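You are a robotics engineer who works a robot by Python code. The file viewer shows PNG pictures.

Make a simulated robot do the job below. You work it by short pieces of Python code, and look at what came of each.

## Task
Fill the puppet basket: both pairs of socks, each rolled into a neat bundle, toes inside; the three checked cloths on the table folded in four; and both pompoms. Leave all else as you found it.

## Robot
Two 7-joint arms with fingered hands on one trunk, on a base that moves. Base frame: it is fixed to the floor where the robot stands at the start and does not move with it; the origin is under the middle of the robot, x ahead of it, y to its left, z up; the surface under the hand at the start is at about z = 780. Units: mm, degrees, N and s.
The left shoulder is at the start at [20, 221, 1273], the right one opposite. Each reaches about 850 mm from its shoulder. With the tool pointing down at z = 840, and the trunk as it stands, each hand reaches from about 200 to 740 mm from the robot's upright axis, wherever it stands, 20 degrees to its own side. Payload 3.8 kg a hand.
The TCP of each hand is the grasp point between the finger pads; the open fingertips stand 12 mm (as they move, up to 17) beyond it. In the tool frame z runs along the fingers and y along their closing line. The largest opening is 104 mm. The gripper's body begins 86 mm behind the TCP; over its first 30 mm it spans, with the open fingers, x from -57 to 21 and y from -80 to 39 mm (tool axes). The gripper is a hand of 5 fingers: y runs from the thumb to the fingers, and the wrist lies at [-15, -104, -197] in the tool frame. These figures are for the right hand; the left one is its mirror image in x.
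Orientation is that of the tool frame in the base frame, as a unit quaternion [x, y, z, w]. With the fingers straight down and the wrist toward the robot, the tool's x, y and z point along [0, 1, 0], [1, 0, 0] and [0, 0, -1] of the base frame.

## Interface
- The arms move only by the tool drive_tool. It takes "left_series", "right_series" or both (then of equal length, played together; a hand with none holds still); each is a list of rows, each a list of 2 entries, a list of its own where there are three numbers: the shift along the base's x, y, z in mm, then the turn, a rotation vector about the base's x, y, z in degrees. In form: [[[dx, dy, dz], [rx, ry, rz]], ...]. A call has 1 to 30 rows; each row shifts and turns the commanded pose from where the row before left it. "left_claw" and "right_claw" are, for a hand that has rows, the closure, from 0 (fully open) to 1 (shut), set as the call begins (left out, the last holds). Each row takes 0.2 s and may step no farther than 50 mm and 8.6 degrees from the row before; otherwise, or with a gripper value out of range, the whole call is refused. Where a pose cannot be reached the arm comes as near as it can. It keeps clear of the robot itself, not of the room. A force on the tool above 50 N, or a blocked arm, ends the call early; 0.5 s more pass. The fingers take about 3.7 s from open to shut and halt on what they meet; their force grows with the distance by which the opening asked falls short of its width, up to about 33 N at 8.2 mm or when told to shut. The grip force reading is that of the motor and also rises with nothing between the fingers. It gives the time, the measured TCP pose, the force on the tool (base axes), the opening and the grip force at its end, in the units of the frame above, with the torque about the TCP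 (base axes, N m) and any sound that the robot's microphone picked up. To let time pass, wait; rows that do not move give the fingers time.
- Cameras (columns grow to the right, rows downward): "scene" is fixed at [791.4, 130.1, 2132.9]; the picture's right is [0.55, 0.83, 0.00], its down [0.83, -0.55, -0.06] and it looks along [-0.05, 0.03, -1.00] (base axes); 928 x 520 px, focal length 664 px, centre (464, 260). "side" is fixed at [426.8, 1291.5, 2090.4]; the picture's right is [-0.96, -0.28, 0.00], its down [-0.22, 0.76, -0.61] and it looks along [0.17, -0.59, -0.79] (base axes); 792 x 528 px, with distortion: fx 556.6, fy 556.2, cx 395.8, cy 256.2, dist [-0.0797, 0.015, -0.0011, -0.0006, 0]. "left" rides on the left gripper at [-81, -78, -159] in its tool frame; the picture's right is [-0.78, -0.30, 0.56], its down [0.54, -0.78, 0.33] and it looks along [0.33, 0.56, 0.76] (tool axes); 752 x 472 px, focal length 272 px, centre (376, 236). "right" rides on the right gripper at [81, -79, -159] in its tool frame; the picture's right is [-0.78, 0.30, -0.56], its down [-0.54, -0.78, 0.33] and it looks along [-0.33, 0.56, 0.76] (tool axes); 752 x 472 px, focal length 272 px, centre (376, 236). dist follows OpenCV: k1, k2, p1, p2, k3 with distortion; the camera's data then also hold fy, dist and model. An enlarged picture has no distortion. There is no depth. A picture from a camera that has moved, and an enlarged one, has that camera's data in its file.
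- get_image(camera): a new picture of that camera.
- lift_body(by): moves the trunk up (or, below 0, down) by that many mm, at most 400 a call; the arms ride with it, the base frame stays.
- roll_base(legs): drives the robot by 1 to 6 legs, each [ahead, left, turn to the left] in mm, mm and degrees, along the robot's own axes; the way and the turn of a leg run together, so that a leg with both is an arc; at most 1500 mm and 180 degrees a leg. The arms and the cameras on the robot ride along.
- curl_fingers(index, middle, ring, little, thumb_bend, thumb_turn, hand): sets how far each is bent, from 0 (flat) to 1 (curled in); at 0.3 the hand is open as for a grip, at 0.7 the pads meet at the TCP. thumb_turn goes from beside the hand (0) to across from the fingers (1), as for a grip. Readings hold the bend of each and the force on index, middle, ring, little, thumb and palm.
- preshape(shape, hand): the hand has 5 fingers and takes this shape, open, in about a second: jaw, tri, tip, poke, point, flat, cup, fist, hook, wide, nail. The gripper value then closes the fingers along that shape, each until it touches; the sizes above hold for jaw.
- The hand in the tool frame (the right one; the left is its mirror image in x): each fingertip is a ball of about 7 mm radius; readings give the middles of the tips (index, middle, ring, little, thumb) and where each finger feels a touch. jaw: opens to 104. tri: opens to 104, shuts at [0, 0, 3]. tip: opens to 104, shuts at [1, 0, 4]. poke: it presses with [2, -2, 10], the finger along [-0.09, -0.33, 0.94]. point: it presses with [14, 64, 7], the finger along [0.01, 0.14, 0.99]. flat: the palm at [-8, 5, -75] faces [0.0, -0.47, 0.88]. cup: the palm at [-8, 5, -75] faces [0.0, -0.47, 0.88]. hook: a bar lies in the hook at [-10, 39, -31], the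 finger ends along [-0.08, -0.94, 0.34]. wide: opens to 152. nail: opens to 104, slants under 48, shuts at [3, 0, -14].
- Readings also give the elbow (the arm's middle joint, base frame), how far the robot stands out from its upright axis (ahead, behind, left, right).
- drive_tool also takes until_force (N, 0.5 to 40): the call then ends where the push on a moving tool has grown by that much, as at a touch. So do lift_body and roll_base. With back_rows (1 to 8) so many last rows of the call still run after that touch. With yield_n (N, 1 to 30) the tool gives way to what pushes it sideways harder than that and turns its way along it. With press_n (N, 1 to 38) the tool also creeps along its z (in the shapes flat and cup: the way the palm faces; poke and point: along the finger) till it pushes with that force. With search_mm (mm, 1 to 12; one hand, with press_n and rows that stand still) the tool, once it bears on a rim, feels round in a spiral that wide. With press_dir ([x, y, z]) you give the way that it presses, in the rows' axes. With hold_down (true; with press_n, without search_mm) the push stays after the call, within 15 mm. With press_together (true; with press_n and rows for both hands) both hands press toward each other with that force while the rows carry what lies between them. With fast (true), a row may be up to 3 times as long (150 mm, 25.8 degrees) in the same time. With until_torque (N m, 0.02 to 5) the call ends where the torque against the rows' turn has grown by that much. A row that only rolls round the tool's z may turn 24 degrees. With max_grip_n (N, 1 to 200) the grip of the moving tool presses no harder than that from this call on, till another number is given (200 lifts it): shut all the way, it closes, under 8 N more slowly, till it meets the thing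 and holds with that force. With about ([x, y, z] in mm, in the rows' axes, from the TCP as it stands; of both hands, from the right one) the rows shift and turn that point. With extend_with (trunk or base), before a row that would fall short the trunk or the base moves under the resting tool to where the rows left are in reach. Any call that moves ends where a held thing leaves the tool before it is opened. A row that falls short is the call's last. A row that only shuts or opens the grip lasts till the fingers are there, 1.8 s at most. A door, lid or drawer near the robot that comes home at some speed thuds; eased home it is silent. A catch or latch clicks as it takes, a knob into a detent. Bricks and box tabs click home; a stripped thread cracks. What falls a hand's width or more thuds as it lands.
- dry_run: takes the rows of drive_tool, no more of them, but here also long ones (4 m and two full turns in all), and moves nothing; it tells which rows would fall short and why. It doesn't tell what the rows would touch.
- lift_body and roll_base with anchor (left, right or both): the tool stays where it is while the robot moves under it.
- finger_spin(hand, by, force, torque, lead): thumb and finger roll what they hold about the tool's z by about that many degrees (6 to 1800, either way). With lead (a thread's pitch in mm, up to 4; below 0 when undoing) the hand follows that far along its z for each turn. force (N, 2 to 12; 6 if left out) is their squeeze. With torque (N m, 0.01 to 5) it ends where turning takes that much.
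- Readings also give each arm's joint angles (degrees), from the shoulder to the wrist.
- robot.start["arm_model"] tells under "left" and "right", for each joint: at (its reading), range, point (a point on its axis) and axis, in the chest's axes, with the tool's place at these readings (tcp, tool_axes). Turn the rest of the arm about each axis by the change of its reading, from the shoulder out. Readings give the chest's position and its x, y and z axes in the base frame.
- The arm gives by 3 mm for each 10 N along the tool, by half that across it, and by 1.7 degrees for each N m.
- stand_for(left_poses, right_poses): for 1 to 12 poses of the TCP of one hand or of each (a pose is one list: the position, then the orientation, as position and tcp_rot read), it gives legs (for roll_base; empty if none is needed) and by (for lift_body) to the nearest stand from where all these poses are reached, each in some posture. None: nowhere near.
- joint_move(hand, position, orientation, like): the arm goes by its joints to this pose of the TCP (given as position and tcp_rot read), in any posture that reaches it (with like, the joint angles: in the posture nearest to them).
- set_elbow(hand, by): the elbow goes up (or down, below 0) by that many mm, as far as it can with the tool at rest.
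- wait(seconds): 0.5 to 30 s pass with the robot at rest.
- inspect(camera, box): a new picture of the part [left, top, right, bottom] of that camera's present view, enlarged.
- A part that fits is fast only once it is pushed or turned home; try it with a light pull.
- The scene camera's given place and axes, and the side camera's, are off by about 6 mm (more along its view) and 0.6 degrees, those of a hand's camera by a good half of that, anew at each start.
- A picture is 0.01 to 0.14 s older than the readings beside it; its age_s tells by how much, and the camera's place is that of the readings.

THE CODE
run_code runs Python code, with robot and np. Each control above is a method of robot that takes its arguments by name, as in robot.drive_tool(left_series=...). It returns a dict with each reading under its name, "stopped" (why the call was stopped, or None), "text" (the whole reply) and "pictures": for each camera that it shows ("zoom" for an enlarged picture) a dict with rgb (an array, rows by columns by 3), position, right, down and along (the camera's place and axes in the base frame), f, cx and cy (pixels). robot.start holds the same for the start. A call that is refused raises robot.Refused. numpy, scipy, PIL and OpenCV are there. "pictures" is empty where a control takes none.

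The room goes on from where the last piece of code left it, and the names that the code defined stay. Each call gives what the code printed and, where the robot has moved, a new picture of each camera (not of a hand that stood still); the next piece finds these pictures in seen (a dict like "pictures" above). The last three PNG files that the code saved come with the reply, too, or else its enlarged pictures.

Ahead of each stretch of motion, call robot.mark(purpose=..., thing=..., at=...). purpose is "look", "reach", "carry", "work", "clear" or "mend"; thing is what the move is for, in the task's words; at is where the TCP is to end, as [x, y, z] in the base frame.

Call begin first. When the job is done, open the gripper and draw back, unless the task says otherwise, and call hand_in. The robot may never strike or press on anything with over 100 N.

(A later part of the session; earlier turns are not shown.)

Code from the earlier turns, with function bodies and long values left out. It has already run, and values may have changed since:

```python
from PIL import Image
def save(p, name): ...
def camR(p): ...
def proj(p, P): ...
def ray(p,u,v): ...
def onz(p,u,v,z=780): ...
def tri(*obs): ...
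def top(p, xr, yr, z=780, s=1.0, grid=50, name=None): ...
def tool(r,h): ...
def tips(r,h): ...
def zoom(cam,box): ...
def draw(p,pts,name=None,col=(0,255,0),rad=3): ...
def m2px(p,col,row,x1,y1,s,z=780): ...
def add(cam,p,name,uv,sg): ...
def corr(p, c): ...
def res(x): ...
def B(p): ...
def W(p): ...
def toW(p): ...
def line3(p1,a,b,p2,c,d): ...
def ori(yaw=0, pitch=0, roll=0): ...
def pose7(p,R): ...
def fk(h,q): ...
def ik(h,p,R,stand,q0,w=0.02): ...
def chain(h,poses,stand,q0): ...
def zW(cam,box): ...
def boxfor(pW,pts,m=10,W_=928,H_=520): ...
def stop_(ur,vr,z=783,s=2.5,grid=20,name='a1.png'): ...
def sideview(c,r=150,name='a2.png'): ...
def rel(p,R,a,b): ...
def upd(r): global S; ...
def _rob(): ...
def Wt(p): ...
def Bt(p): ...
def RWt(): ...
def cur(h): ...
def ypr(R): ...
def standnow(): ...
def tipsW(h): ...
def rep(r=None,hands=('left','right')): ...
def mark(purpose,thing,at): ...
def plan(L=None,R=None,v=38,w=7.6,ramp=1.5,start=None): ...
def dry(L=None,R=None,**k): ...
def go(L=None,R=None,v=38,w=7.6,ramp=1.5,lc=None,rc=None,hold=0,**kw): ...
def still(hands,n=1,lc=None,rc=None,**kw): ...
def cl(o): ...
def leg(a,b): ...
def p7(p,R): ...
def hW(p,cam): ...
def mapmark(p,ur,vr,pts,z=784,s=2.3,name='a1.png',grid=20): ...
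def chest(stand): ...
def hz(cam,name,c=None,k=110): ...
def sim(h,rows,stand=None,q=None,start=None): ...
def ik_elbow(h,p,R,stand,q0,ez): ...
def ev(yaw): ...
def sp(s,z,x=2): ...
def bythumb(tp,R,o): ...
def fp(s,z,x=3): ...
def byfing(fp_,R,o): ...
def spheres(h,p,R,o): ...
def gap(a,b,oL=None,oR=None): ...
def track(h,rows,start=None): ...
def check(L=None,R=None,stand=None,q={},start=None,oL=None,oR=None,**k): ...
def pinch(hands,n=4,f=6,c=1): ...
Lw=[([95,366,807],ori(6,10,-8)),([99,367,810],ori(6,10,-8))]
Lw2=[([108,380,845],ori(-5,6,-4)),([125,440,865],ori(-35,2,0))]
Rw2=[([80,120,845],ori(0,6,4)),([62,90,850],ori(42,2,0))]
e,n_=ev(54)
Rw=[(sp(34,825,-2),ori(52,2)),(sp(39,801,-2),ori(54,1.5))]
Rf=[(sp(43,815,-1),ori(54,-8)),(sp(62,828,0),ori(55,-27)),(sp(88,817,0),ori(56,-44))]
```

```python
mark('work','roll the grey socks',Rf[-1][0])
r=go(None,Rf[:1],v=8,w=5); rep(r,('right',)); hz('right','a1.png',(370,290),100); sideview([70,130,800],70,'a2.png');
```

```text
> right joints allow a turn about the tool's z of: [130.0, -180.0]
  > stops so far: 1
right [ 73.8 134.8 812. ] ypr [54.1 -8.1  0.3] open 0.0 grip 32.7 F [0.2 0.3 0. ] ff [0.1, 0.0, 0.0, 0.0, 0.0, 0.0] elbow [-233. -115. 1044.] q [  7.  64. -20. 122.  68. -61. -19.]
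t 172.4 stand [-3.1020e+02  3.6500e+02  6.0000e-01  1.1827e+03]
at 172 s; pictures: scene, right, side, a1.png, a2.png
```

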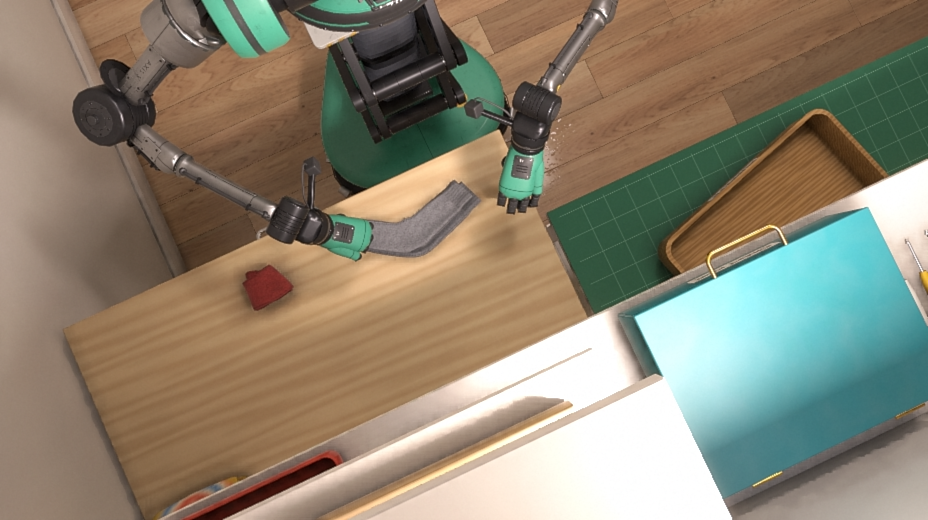

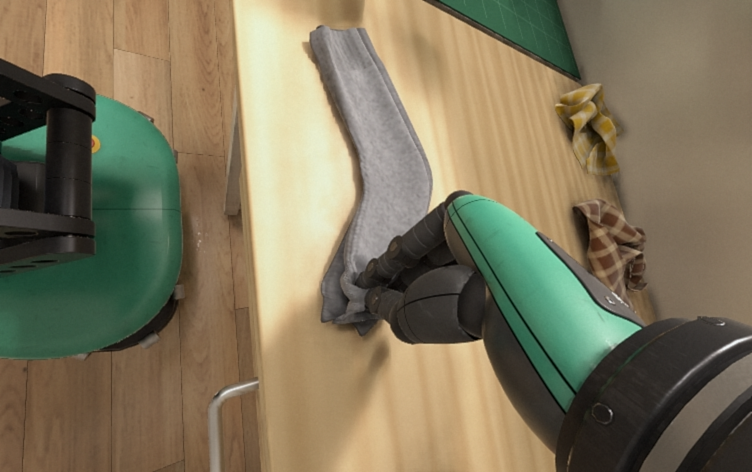

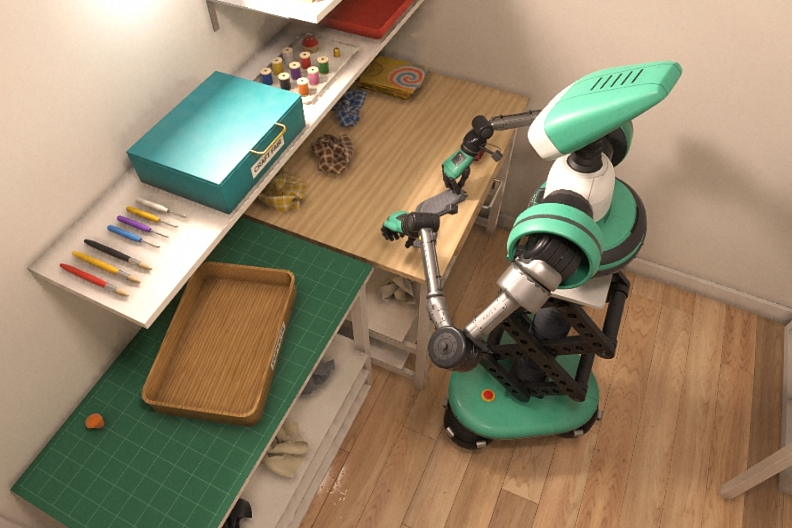

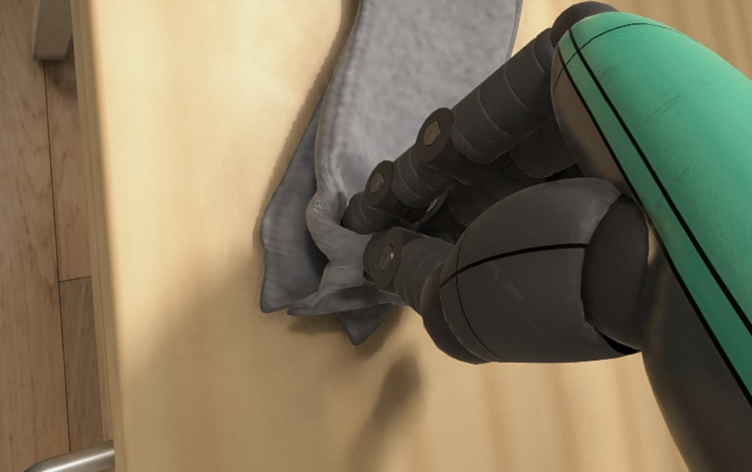

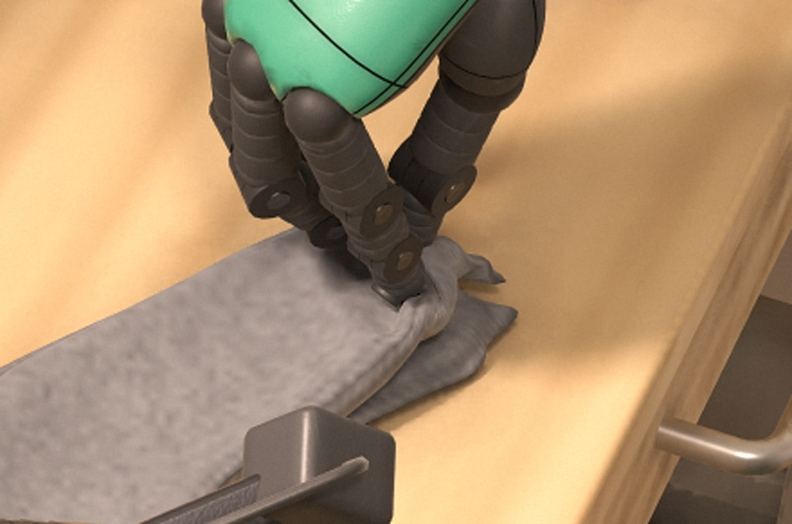

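```python
mark('mend','toes of the grey socks',sp(14,795))
r=go(None,[(sp(36,813,-2),ori(54,-1)),(sp(18,812,-2),ori(54,5))],v=4,w=3,ramp=0.5,rc=cl(38)); rep(r,('right',))
pr=hz('right','a1.png',(370,280),100); mapmark(pr,(0,130),(50,190),tipsW('right'),z=786,s=6,name='a2.png',grid=10)
```

```text
> right joints allow a turn about the tool's z of: [140.0, -180.0]
  > stops so far: 1
right [ 60.3 114.5 812.5] ypr [53.9  4.9  0.1] open 38.4 grip 0.0 F [-0.1 -0.  -0.2] ff [0.0, 0.0, 0.0, 0.0, 0.0, 0.1] elbow [-272. -141. 1108.] q [-25.  77.   3. 123.  88. -36. -35.]
t 174.6 stand [-3.1020e+02  3.6500e+02  6.0000e-01  1.1839e+03]
at 175 s; pictures: scene, right, side, a1.png, a2.png
```

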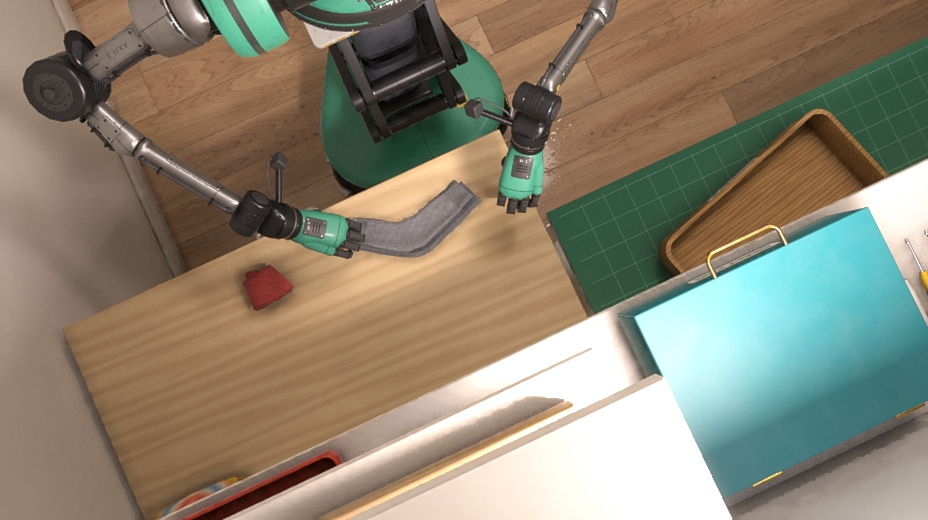

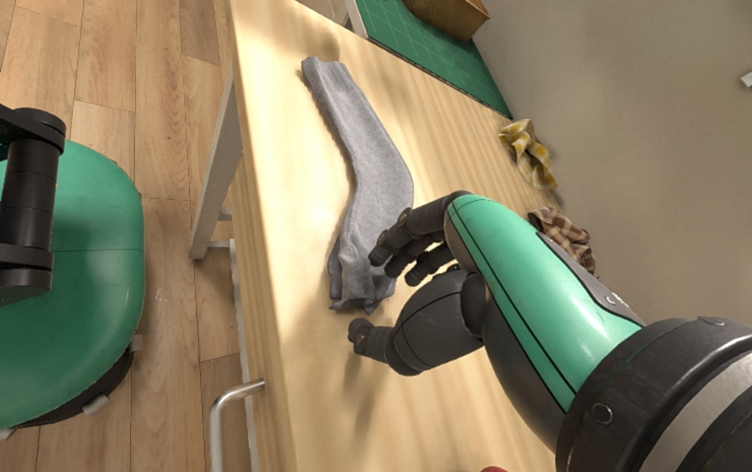

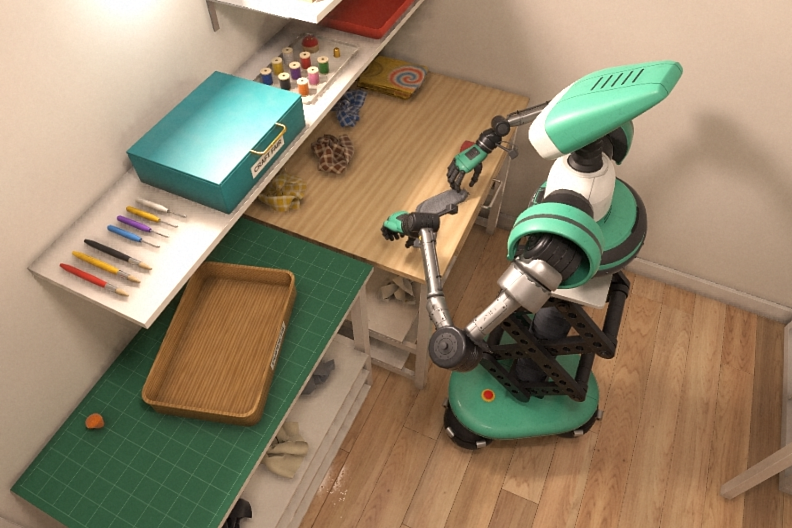

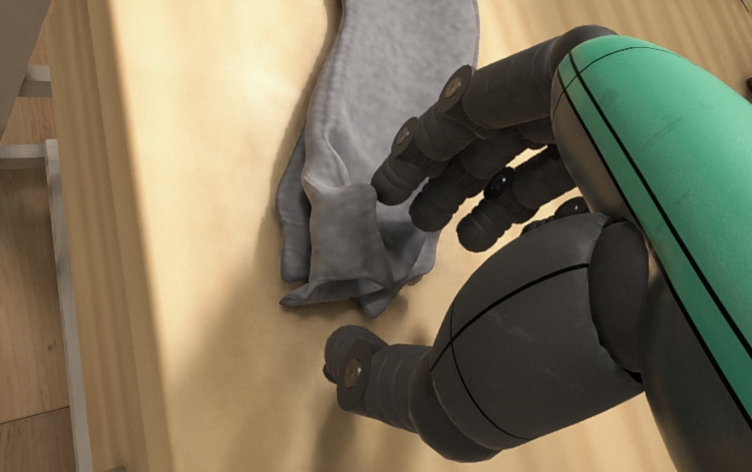

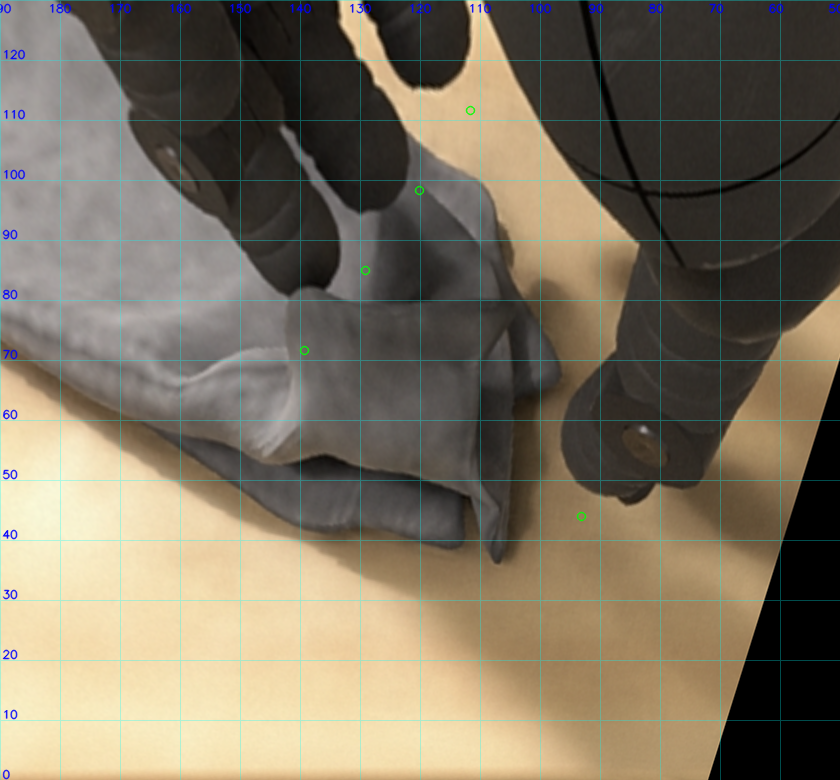

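```python
r=go(None,[(sp(26,808,-2),ori(54,5)),(sp(26,798,-2),ori(54,5))],v=5,ramp=0.5,rc=cl(46))
r=still(('right',),4,press_n=7); rep(r,('right',)); print(tipsW('right').round(1))
p,R=cur('right')
r=go(None,[(p+e*10+[0,0,0.5],ori(54,11))],v=1.1,w=1,ramp=0.5,rc=1,press_n=7); rep(r,('right',)); print(tipsW('right').round(1))
hz('right','a1.png',(370,290),100); sideview([70,130,800],70,'a2.png');
```

```text
> right joints allow a turn about the tool's z of: [150.0, -170.0]
  > stops so far: 1
right [ 65.2 121.3 795.4] ypr [53.9  4.8 -0.4] open 46.0 grip 0.0 F [-1.3 -0.4  7.4] ff [0.1, 0.0, 0.0, 0.0, 6.8, 0.0] elbow [-269. -134. 1086.] q [-15.  73.  -7. 121.  83. -36. -34.]
t 176.9 stand [-3.1020e+02  3.6500e+02  6.0000e-01  1.1837e+03]
[[ 78.4 148.9 794. ]
 [ 91.7 138.5 794.3]
 [105.8 129.  797.9]
 [118.  122.5 810.5]
 [ 47.   97.2 790.7]]
  > right joints allow a turn about the tool's z of: [10.0, -170.0]
  > stops so far: 1
right [ 70.6 129.  796.5] ypr [54.  10.9  0. ] open 0.0 grip 33.2 F [-0.9 -1.3  7.1] ff [0.1, 0.1, 0.0, 0.0, 4.5, 0.0] elbow [-280. -130. 1075.] q [-18.  70.  -5. 119.  91. -33. -44.]
t 179.5 stand [-3.1020e+02  3.6500e+02  6.0000e-01  1.1836e+03]
[[ 67.7 136.5 793.1]
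 [ 80.5 123.  791.2]
 [ 93.7 111.4 796.3]
 [105.4 103.7 808.3]
 [ 64.5 120.  790.3]]
at 180 s; pictures: scene, right, side, a1.png, a2.png
```

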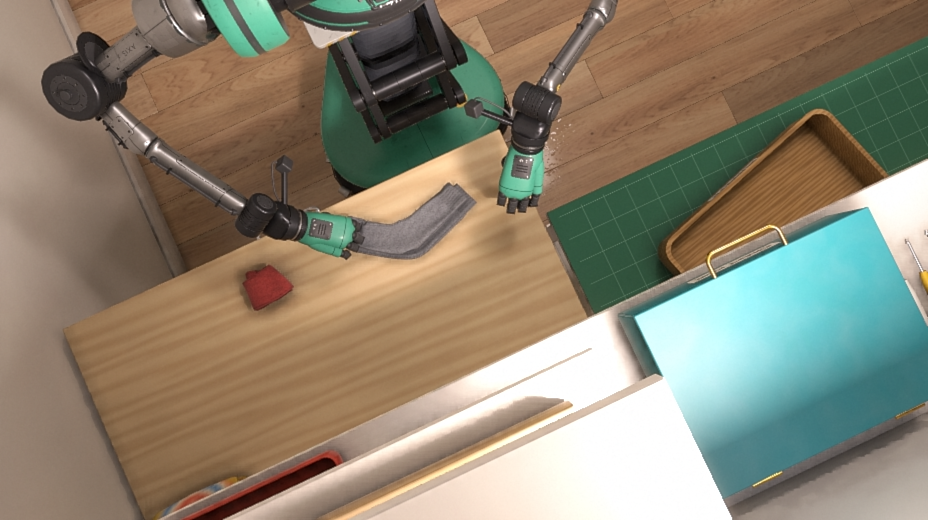

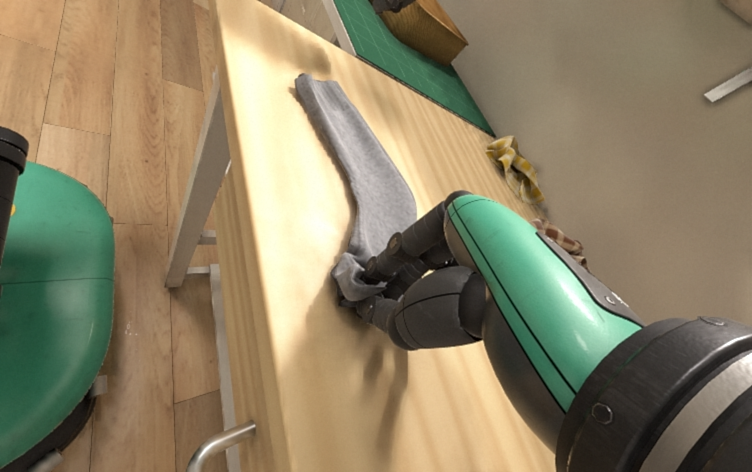

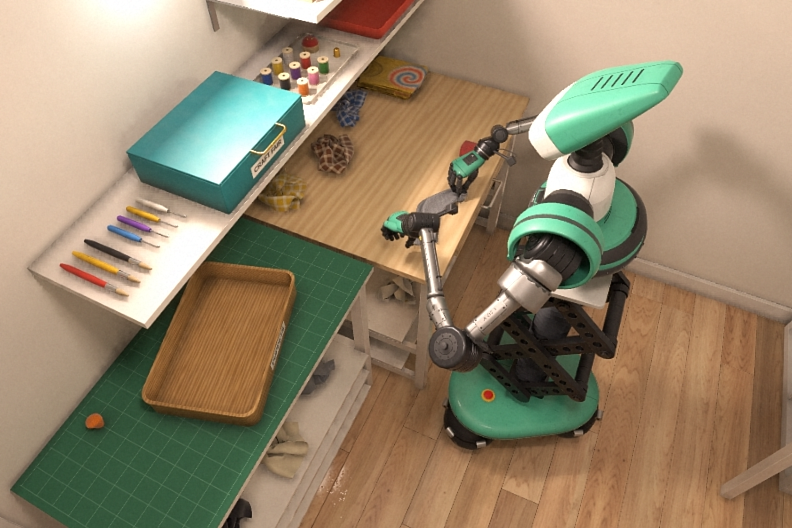

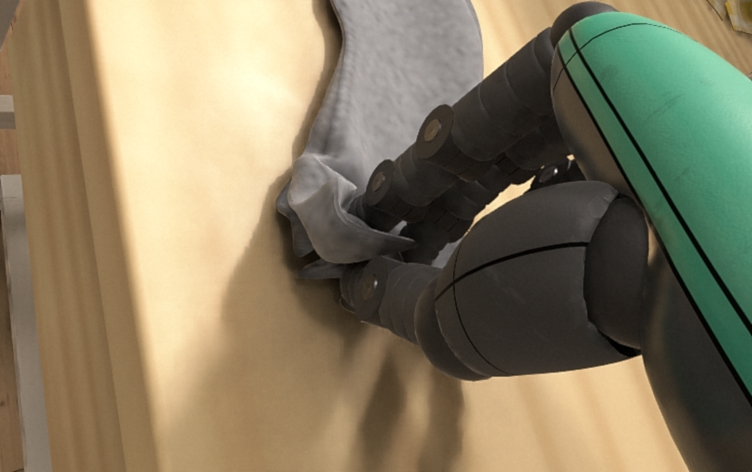

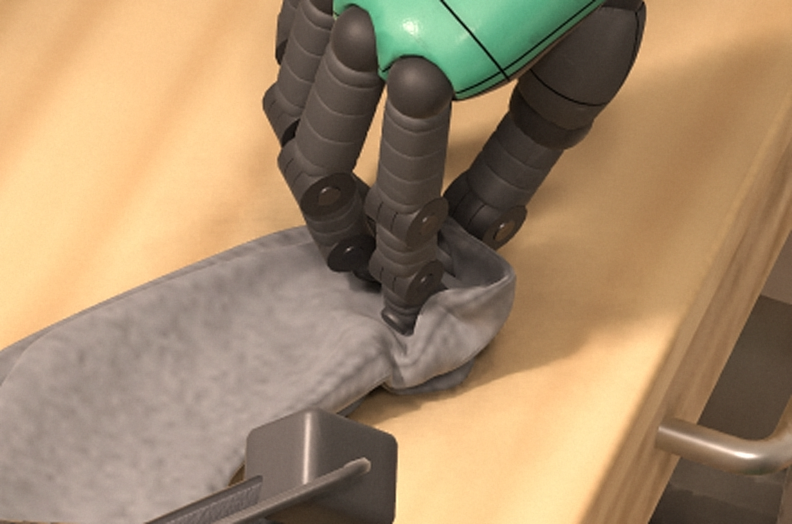

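```python
mark('work','roll the grey socks',sp(88,817))
Rf=[(sp(40,814,-2),ori(54,-2)),(sp(56,828,-1),ori(55,-24))]
r=go(None,Rf,v=10,w=6); rep(r,('right',)); hz('right','a1.png',(370,290),100); sideview([80,145,800],70,'a2.png');
```

```text
> right joints allow a turn about the tool's z of: [80.0, -170.0]
  > stops so far: 1
right [ 82.2 146.7 825.3] ypr [ 55.1 -23.8   0.5] open 0.0 grip 33.0 F [0.1 0.  0. ] ff [0.0, 0.0, 0.1, 0.0, 0.1, 0.0] elbow [-172.  -78. 1014.] q [ 28.  53. -34. 117.  60. -86. -12.]
t 181.7 stand [-3.1020e+02  3.6500e+02  6.0000e-01  1.1836e+03]
at 182 s; pictures: scene, right, side, a1.png, a2.png
```

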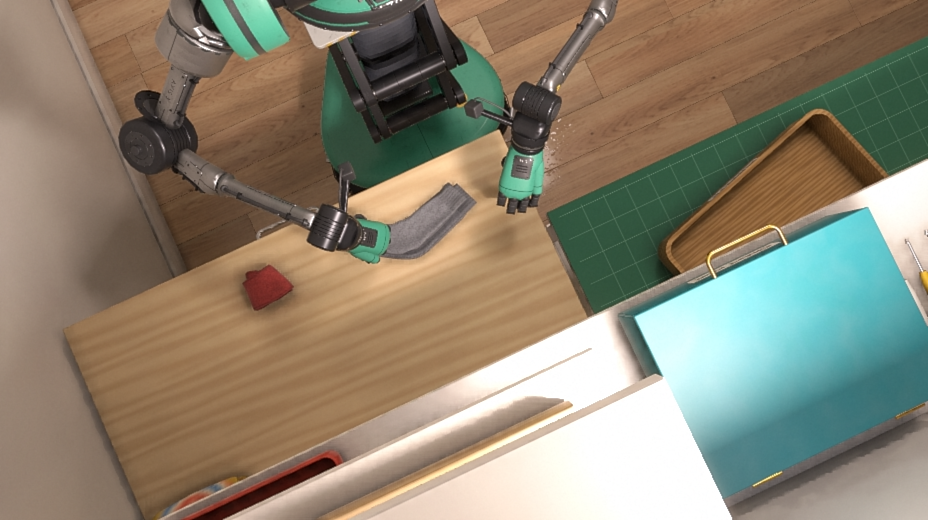

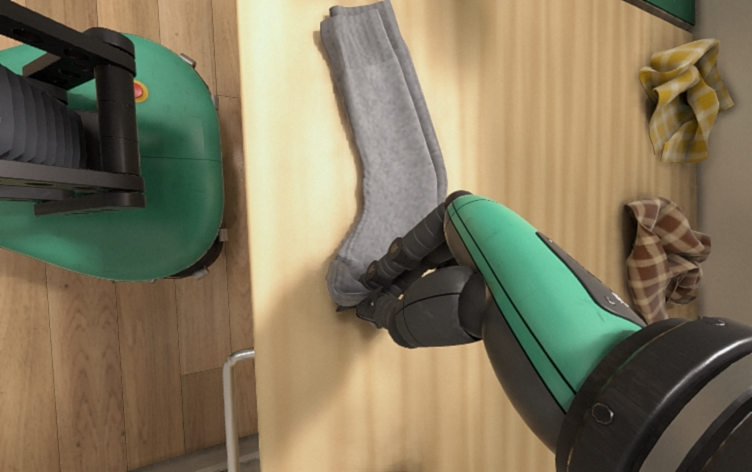

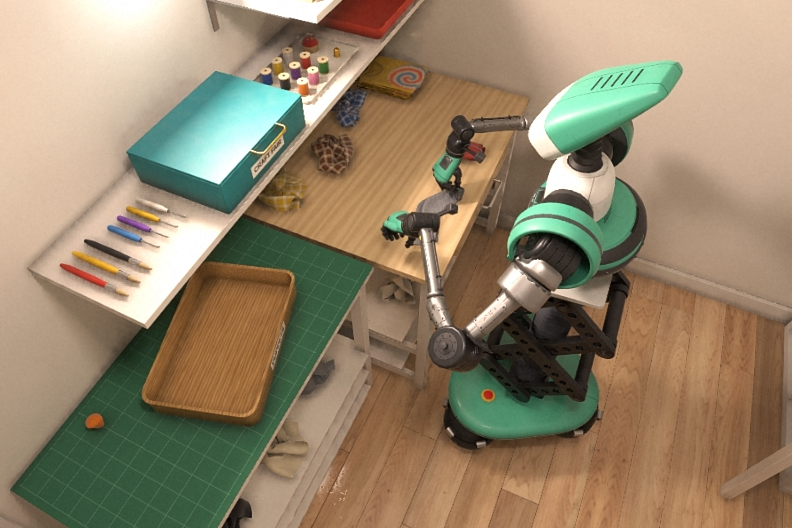

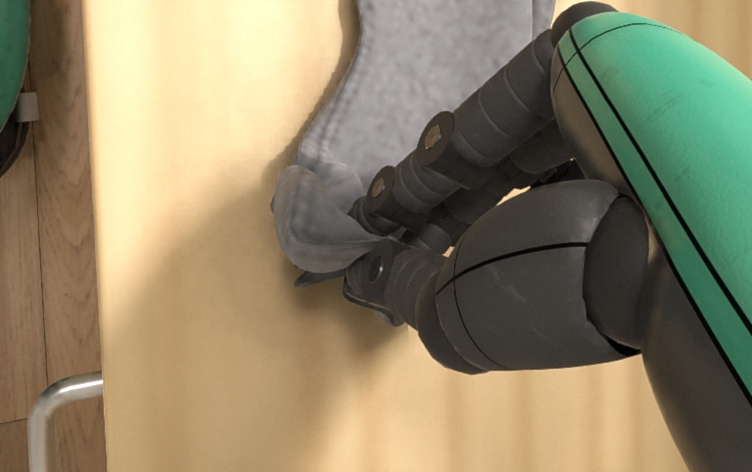

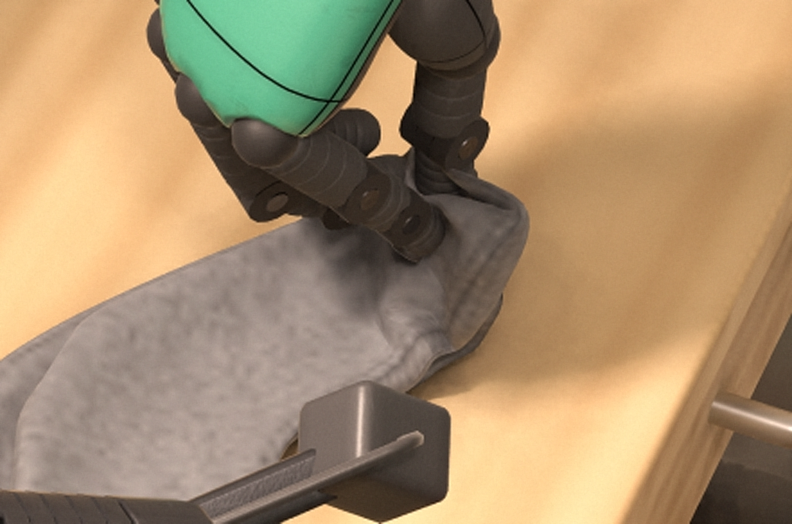

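```python
def enh(p,name,g=0.7):
    a=np.asarray(p['rgb']).astype(float)/255; a=np.clip((a-a.min())/(np.percentile(a,97)-a.min()),0,1)**g
    Image.fromarray((a*255).astype(np.uint8)).save(name)
pr=hW(zoom('right',[305,245,415,335]),'right'); enh(pr,'a1.png')
p0=hz('right','tmp.png',(370,290),100); print(onz(p0,297,285,784).round(),onz(p0,395,322,784).round(),onz(p0,273,207,784).round())
pl=hW(zoom('left',[600,0,752,95]),'left'); enh(pl,'a2.png')
stop_((10,150),(70,230),z=790,s=5,grid=10,name='a3.png');
```

```text
[ 64. 120. 784.] [100. 101. 784.] [ 57. 147. 784.]
at 182 s; pictures: tmp.png, a2.png, a3.png
```

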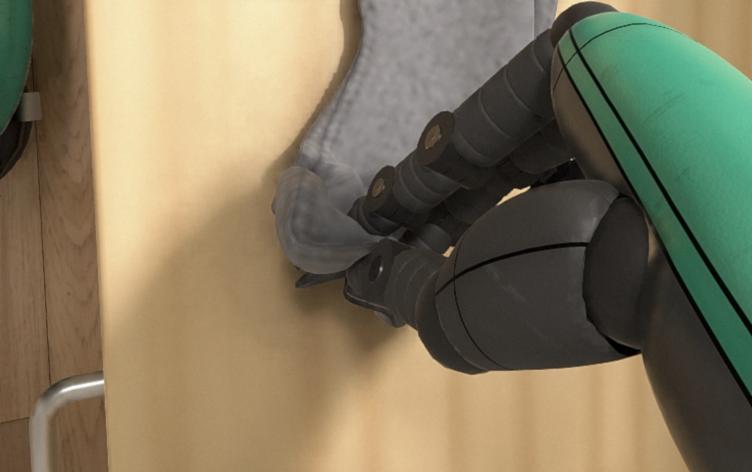

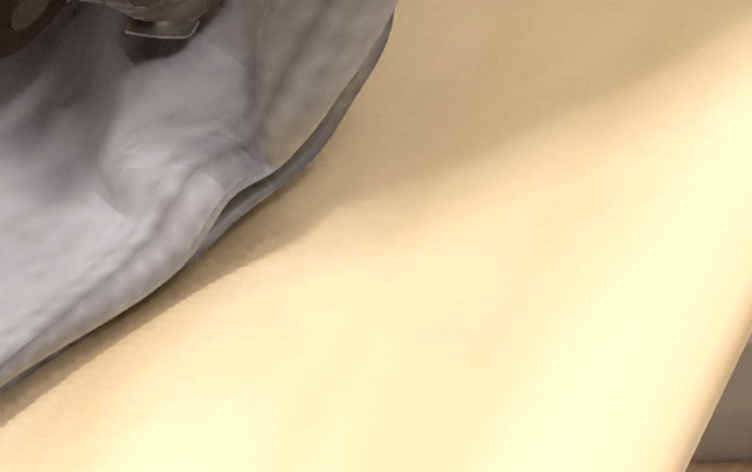

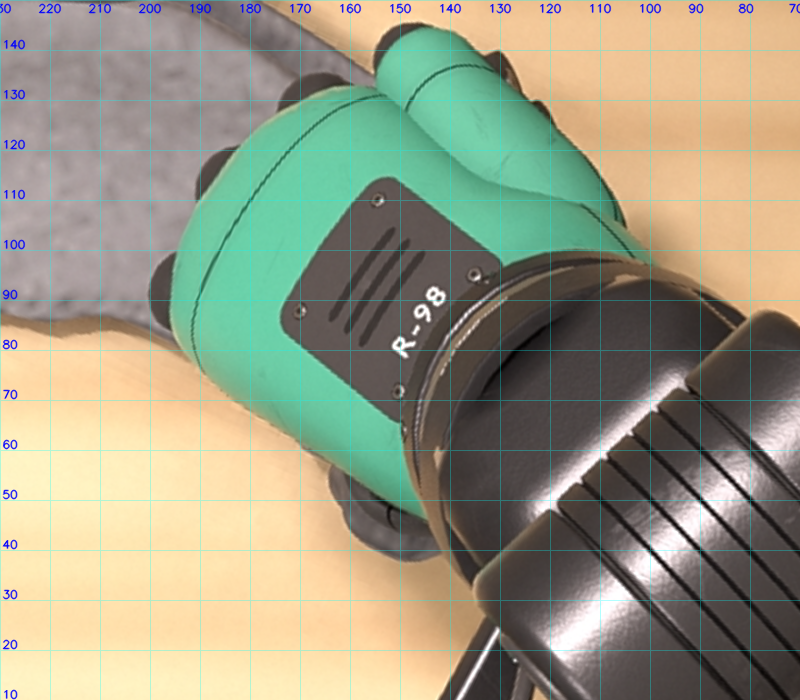

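```python
r=go(None,[(sp(72,826,0),ori(56,-37)),(sp(88,816,0),ori(57,-44))],v=9,w=5); rep(r,('right',)); print(tipsW('right').round(1))
hz('right','a3.png',(370,290),100)
Rw=[bythumb(sp(83,816,0),ori(57,-26),10),bythumb(sp(84,807,0),ori(57,-3),26)]
r=go(None,Rw,v=10,w=6.5,ramp=0.5,rc=cl(28)); rep(r,('right',)); print(tipsW('right').round(1))
pr=hz('right','a1.png',(370,290),100); mapmark(pr,(30,160),(100,240),tipsW('right'),z=793,s=6,name='a2.png',grid=10)
```

```text
> right joints allow a turn about the tool's z of: [130.0, -100.0]
  > stops so far: 1
right [ 99.7 170.9 816. ] ypr [ 57.3 -43.8  -0.2] open 0.0 grip 32.7 F [ 0.1 -0.7  0.5] ff [0.0, 0.0, 0.0, 0.1, 0.0, 0.0] elbow [-96.  -7. 995.] q [  44.   36.  -50.  100.   50. -106.  -11.]
t 183.6 stand [-3.1020e+02  3.6500e+02  6.0000e-01  1.1837e+03]
[[ 94.7 173.3 809.6]
 [108.8 163.4 812.6]
 [123.9 154.8 816.5]
 [141.2 156.  822.9]
 [ 95.2 163.8 820.1]]
  > right joints allow a turn about the tool's z of: [140.0, -170.0]
  > stops so far: 1
right [109.  186.2 809.2] ypr [56.5 -3.1  0. ] open 27.7 grip 0.0 F [-0.   0.3 -0.1] ff [0.1, 0.0, 0.1, 0.0, 0.0, 0.0] elbow [-204.  -83. 1005.] q [ 17.  54. -28. 116.  64. -62. -21.]
t 185.5 stand [-3.1020e+02  3.6500e+02  6.0000e-01  1.1837e+03]
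[[115.9 207.8 803.6]
 [129.3 197.  804.3]
 [144.2 189.2 808.6]
 [158.8 183.8 819.5]
 [ 97.6 168.4 807.2]]
at 186 s; pictures: scene, right, side, a3.png, a1.png, a2.png
```

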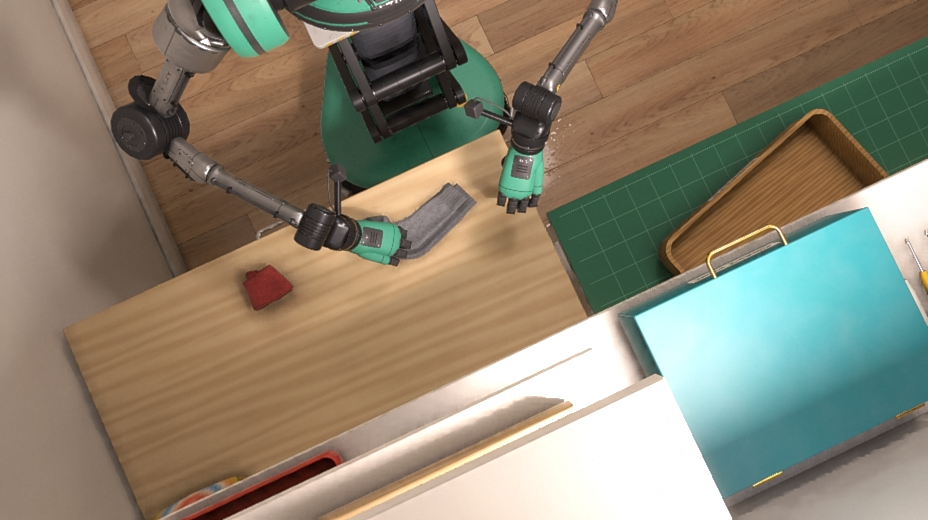

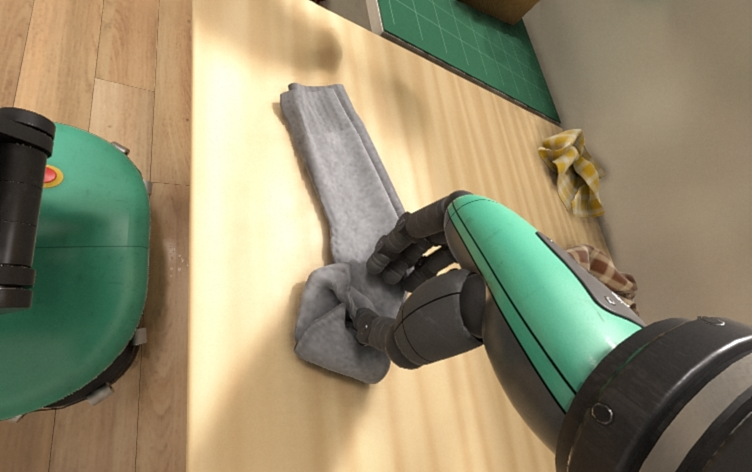

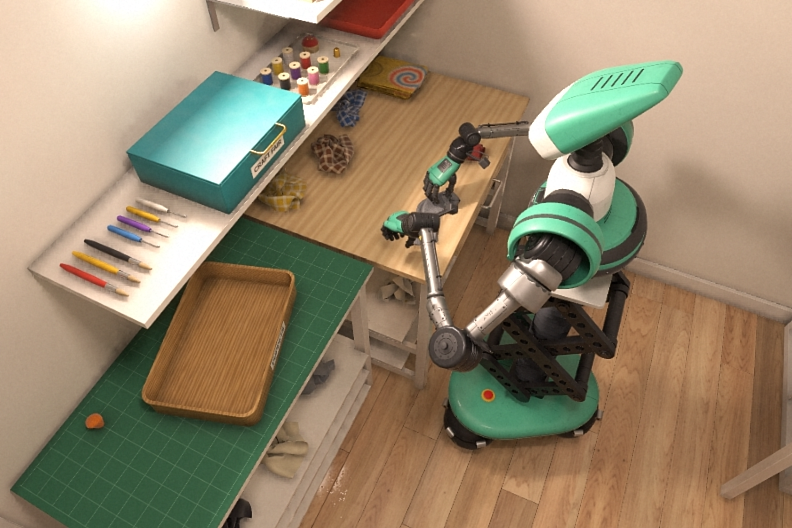

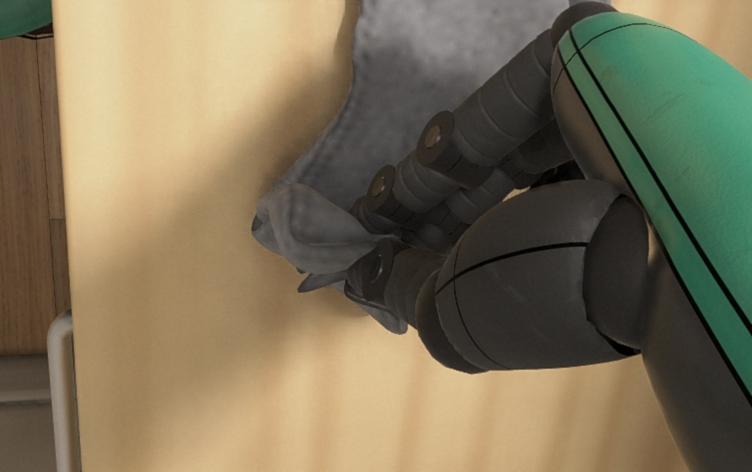

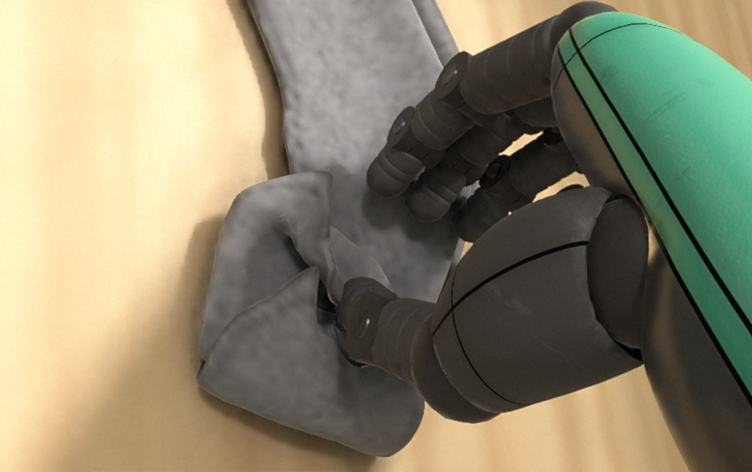

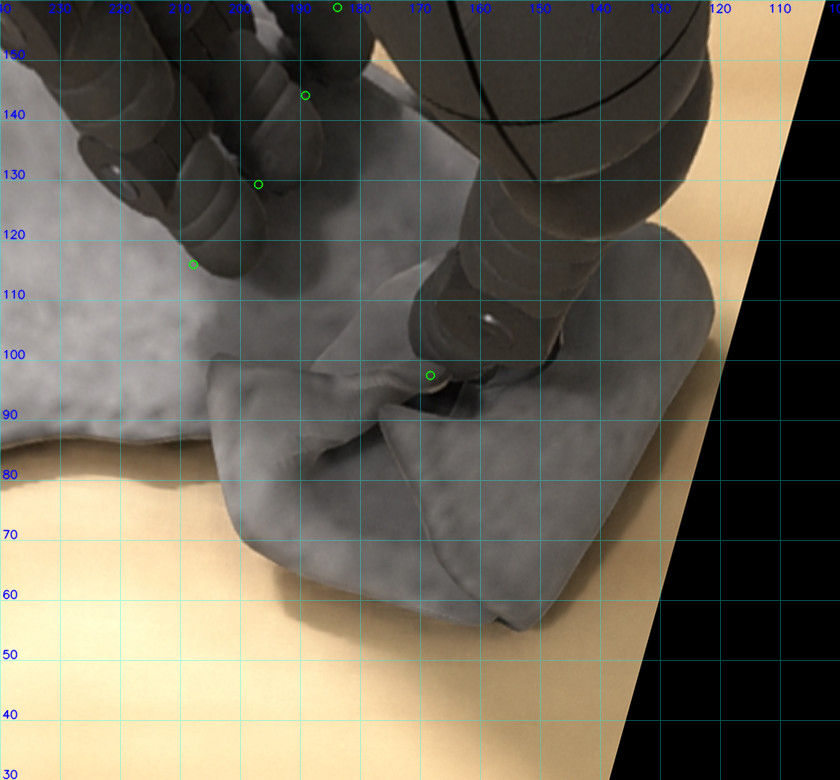

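```python
t=tipsW('right')[4]
r=go(None,[bythumb([t[0]+16,t[1]+17,805],ori(57,0),28)],v=5); rep(r,('right',)); print(tipsW('right').round(1))
pr=hz('right','a1.png',(350,290),110); mapmark(pr,(30,170),(100,250),tipsW('right'),z=793,s=6,name='a2.png',grid=10); sideview([95,175,800],60,'a3.png');
```

```text
> right joints allow a turn about the tool's z of: [140.0, -170.0]
  > stops so far: 1
right [124.8 203.9 807.8] ypr [57.5  0.1  0. ] open 28.9 grip 0.0 F [ 0.1  0.3 -0.1] ff [0.0, 0.0, 0.1, 0.0, 0.0, 0.0] elbow [-195.  -72.  993.] q [ 19.  50. -29. 113.  64. -61. -24.]
t 187.5 stand [-3.1020e+02  3.6500e+02  6.0000e-01  1.1837e+03]
[[131.6 225.8 803.4]
 [145.1 215.3 804. ]
 [160.  207.5 808.4]
 [174.3 201.9 819.5]
 [113.  186.  805.4]]
at 188 s; pictures: scene, right, side, a1.png, a2.png, a3.png
```

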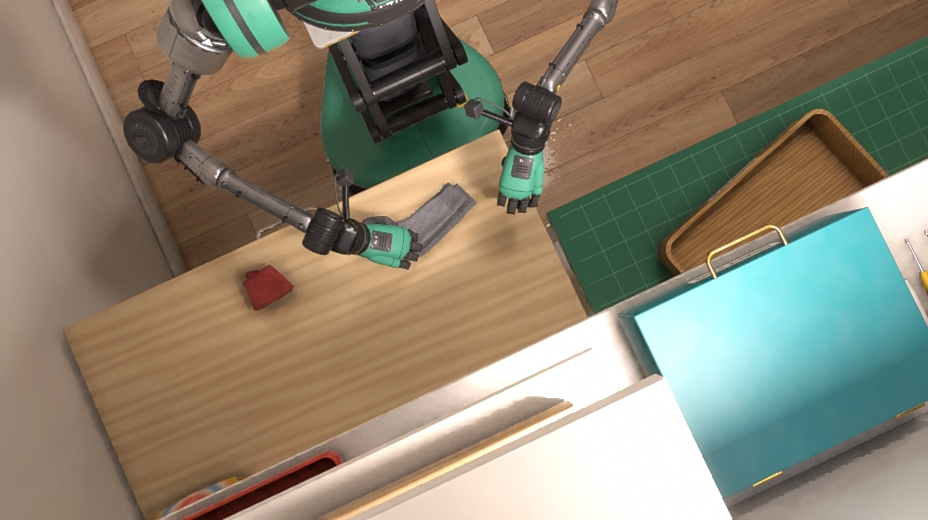

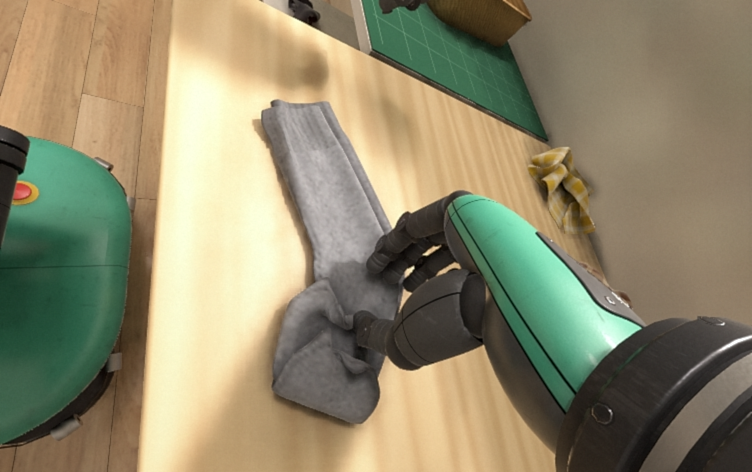

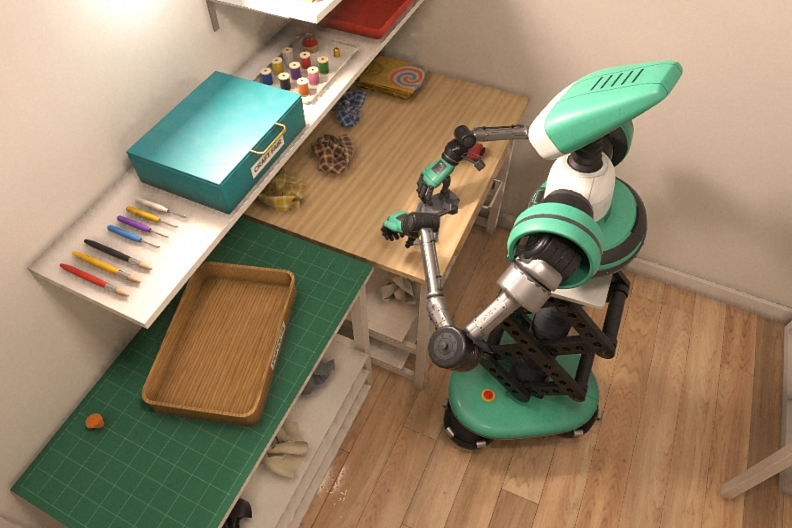

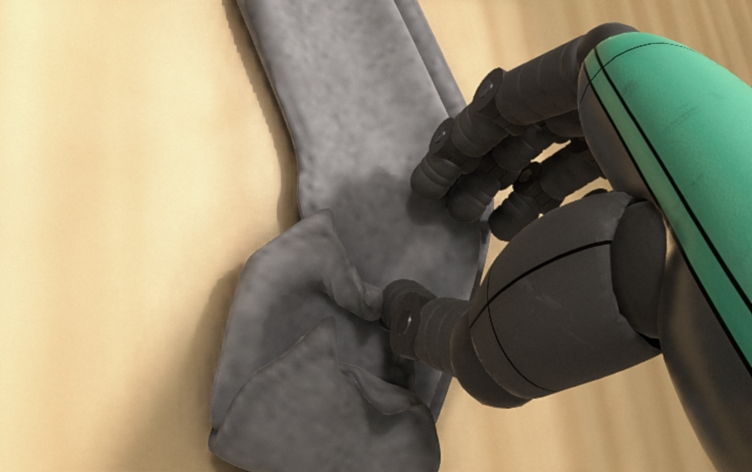

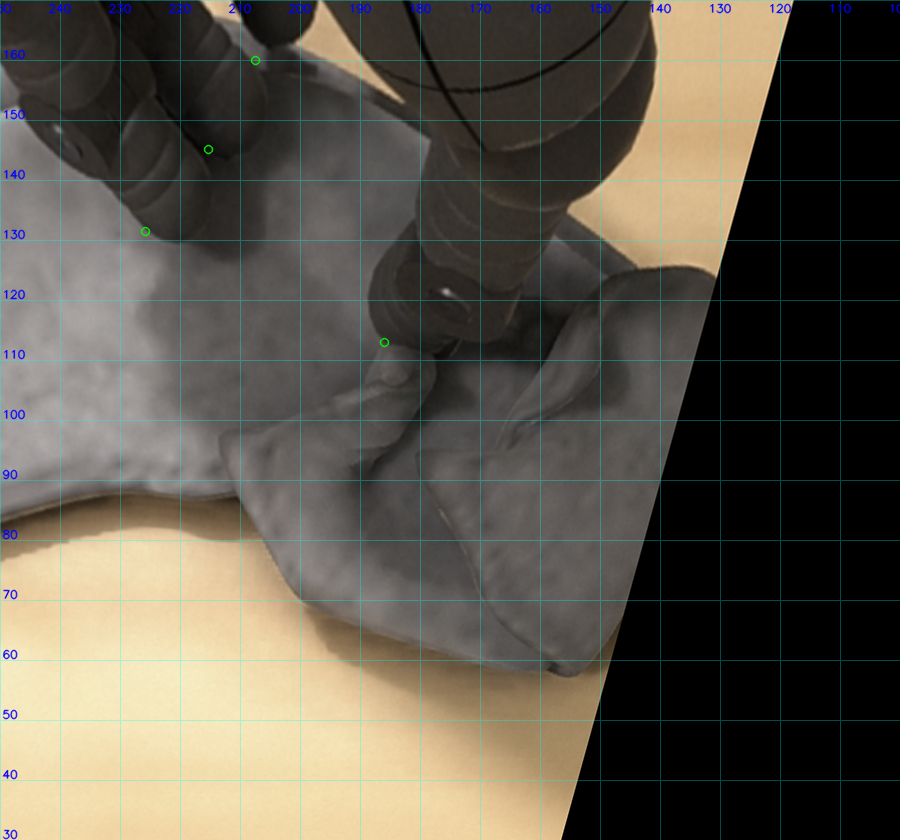

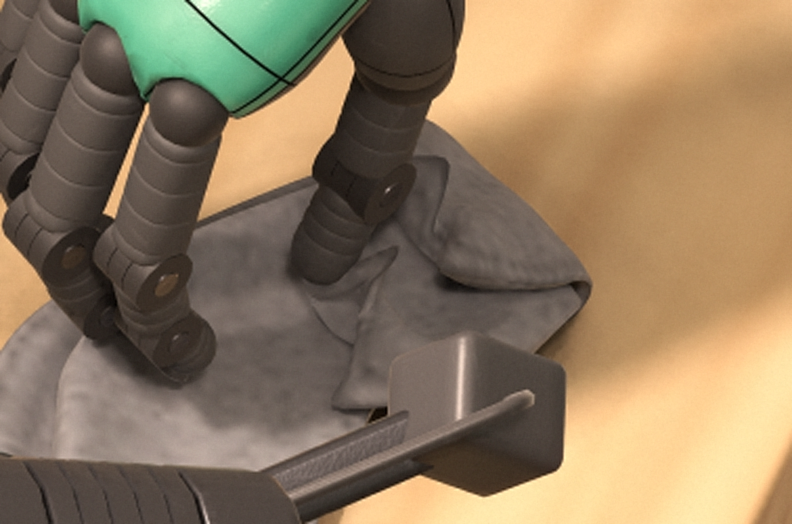

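```python
import inspect as _ins
rep(None)
print(tipsW('right').round(1))
p1=stop_((-20,260),(60,440),z=790,s=2.5,grid=20,name='a1.png')
p2=sideview((100,220,790),130,'a2.png')
p3=hz('right','a3.png',k=120)
```

```text
left [125.  439.7 864.8] ypr [-34.8   2.3   0. ] open 25.8 grip 0.1 F [ 0.5 -0.4  0.2] ff [0.0, 0.0, 0.1, 0.1, 0.0, 0.0] elbow [-148.  780.  998.] q [ 36.  45. -48. 124.  38. -68.  25.]
right [124.8 203.9 807.8] ypr [57.5  0.1  0. ] open 28.9 grip 0.0 F [ 0.1  0.3 -0.1] ff [0.0, 0.0, 0.1, 0.0, 0.0, 0.0] elbow [-195.  -72.  993.] q [ 19.  50. -29. 113.  64. -61. -24.]
t 187.5 stand [-3.1020e+02  3.6500e+02  6.0000e-01  1.1837e+03]
[[131.6 225.8 803.4]
 [145.1 215.3 804. ]
 [160.  207.5 808.4]
 [174.3 201.9 819.5]
 [113.  186.  805.4]]
at 188 s; pictures: a1.png, a2.png, a3.png
```

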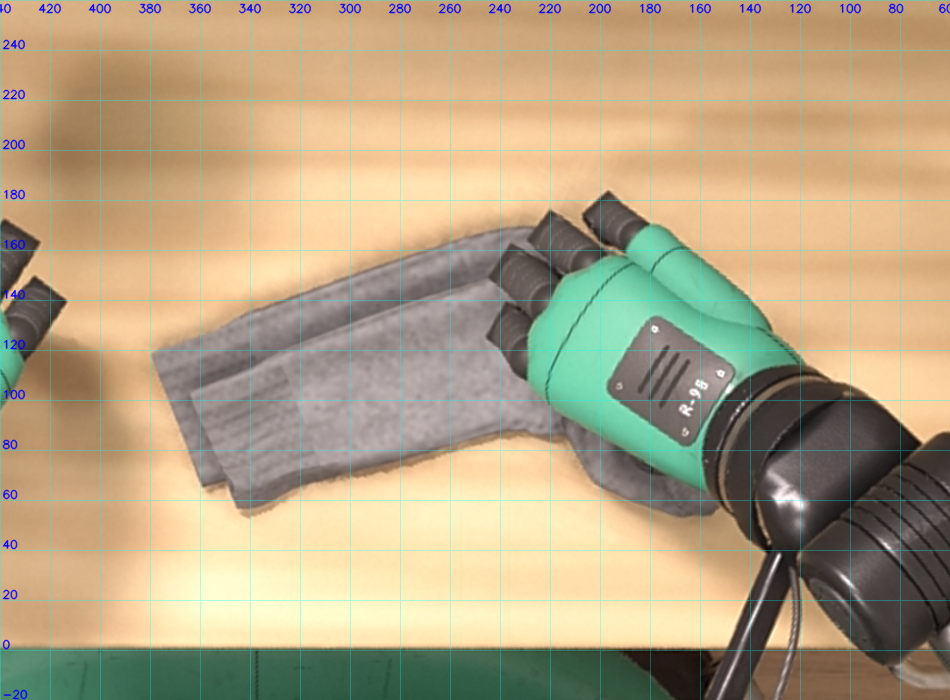

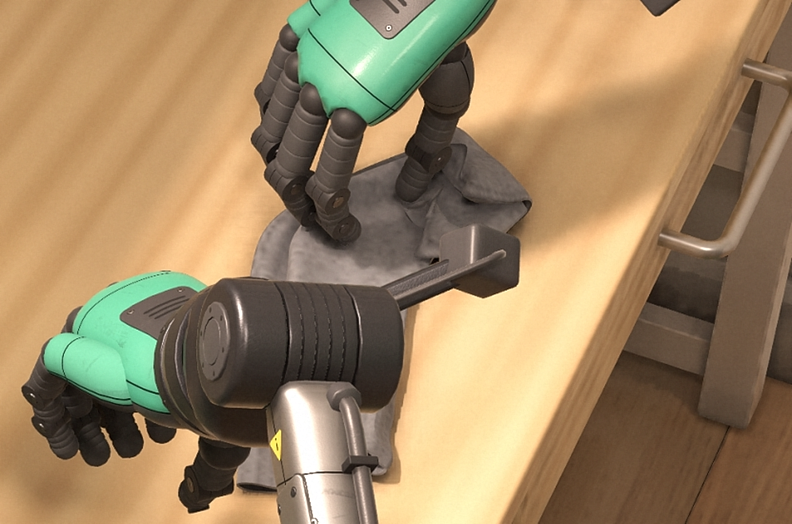

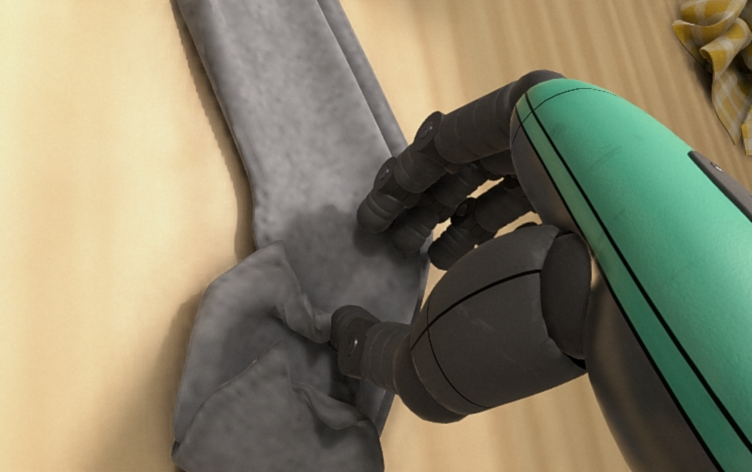

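```python
p2=sideview((95,175,790),70,'a2.png')
ph=hW(zoom('right',[100,200,560,472]),'right')
top(ph,(30,180),(100,260),790,5,10,'a1.png')
top(p2,(30,180),(100,260),790,5,10,'a3.png')
```

```text
at 188 s; pictures: a2.png, a1.png, a3.png
```

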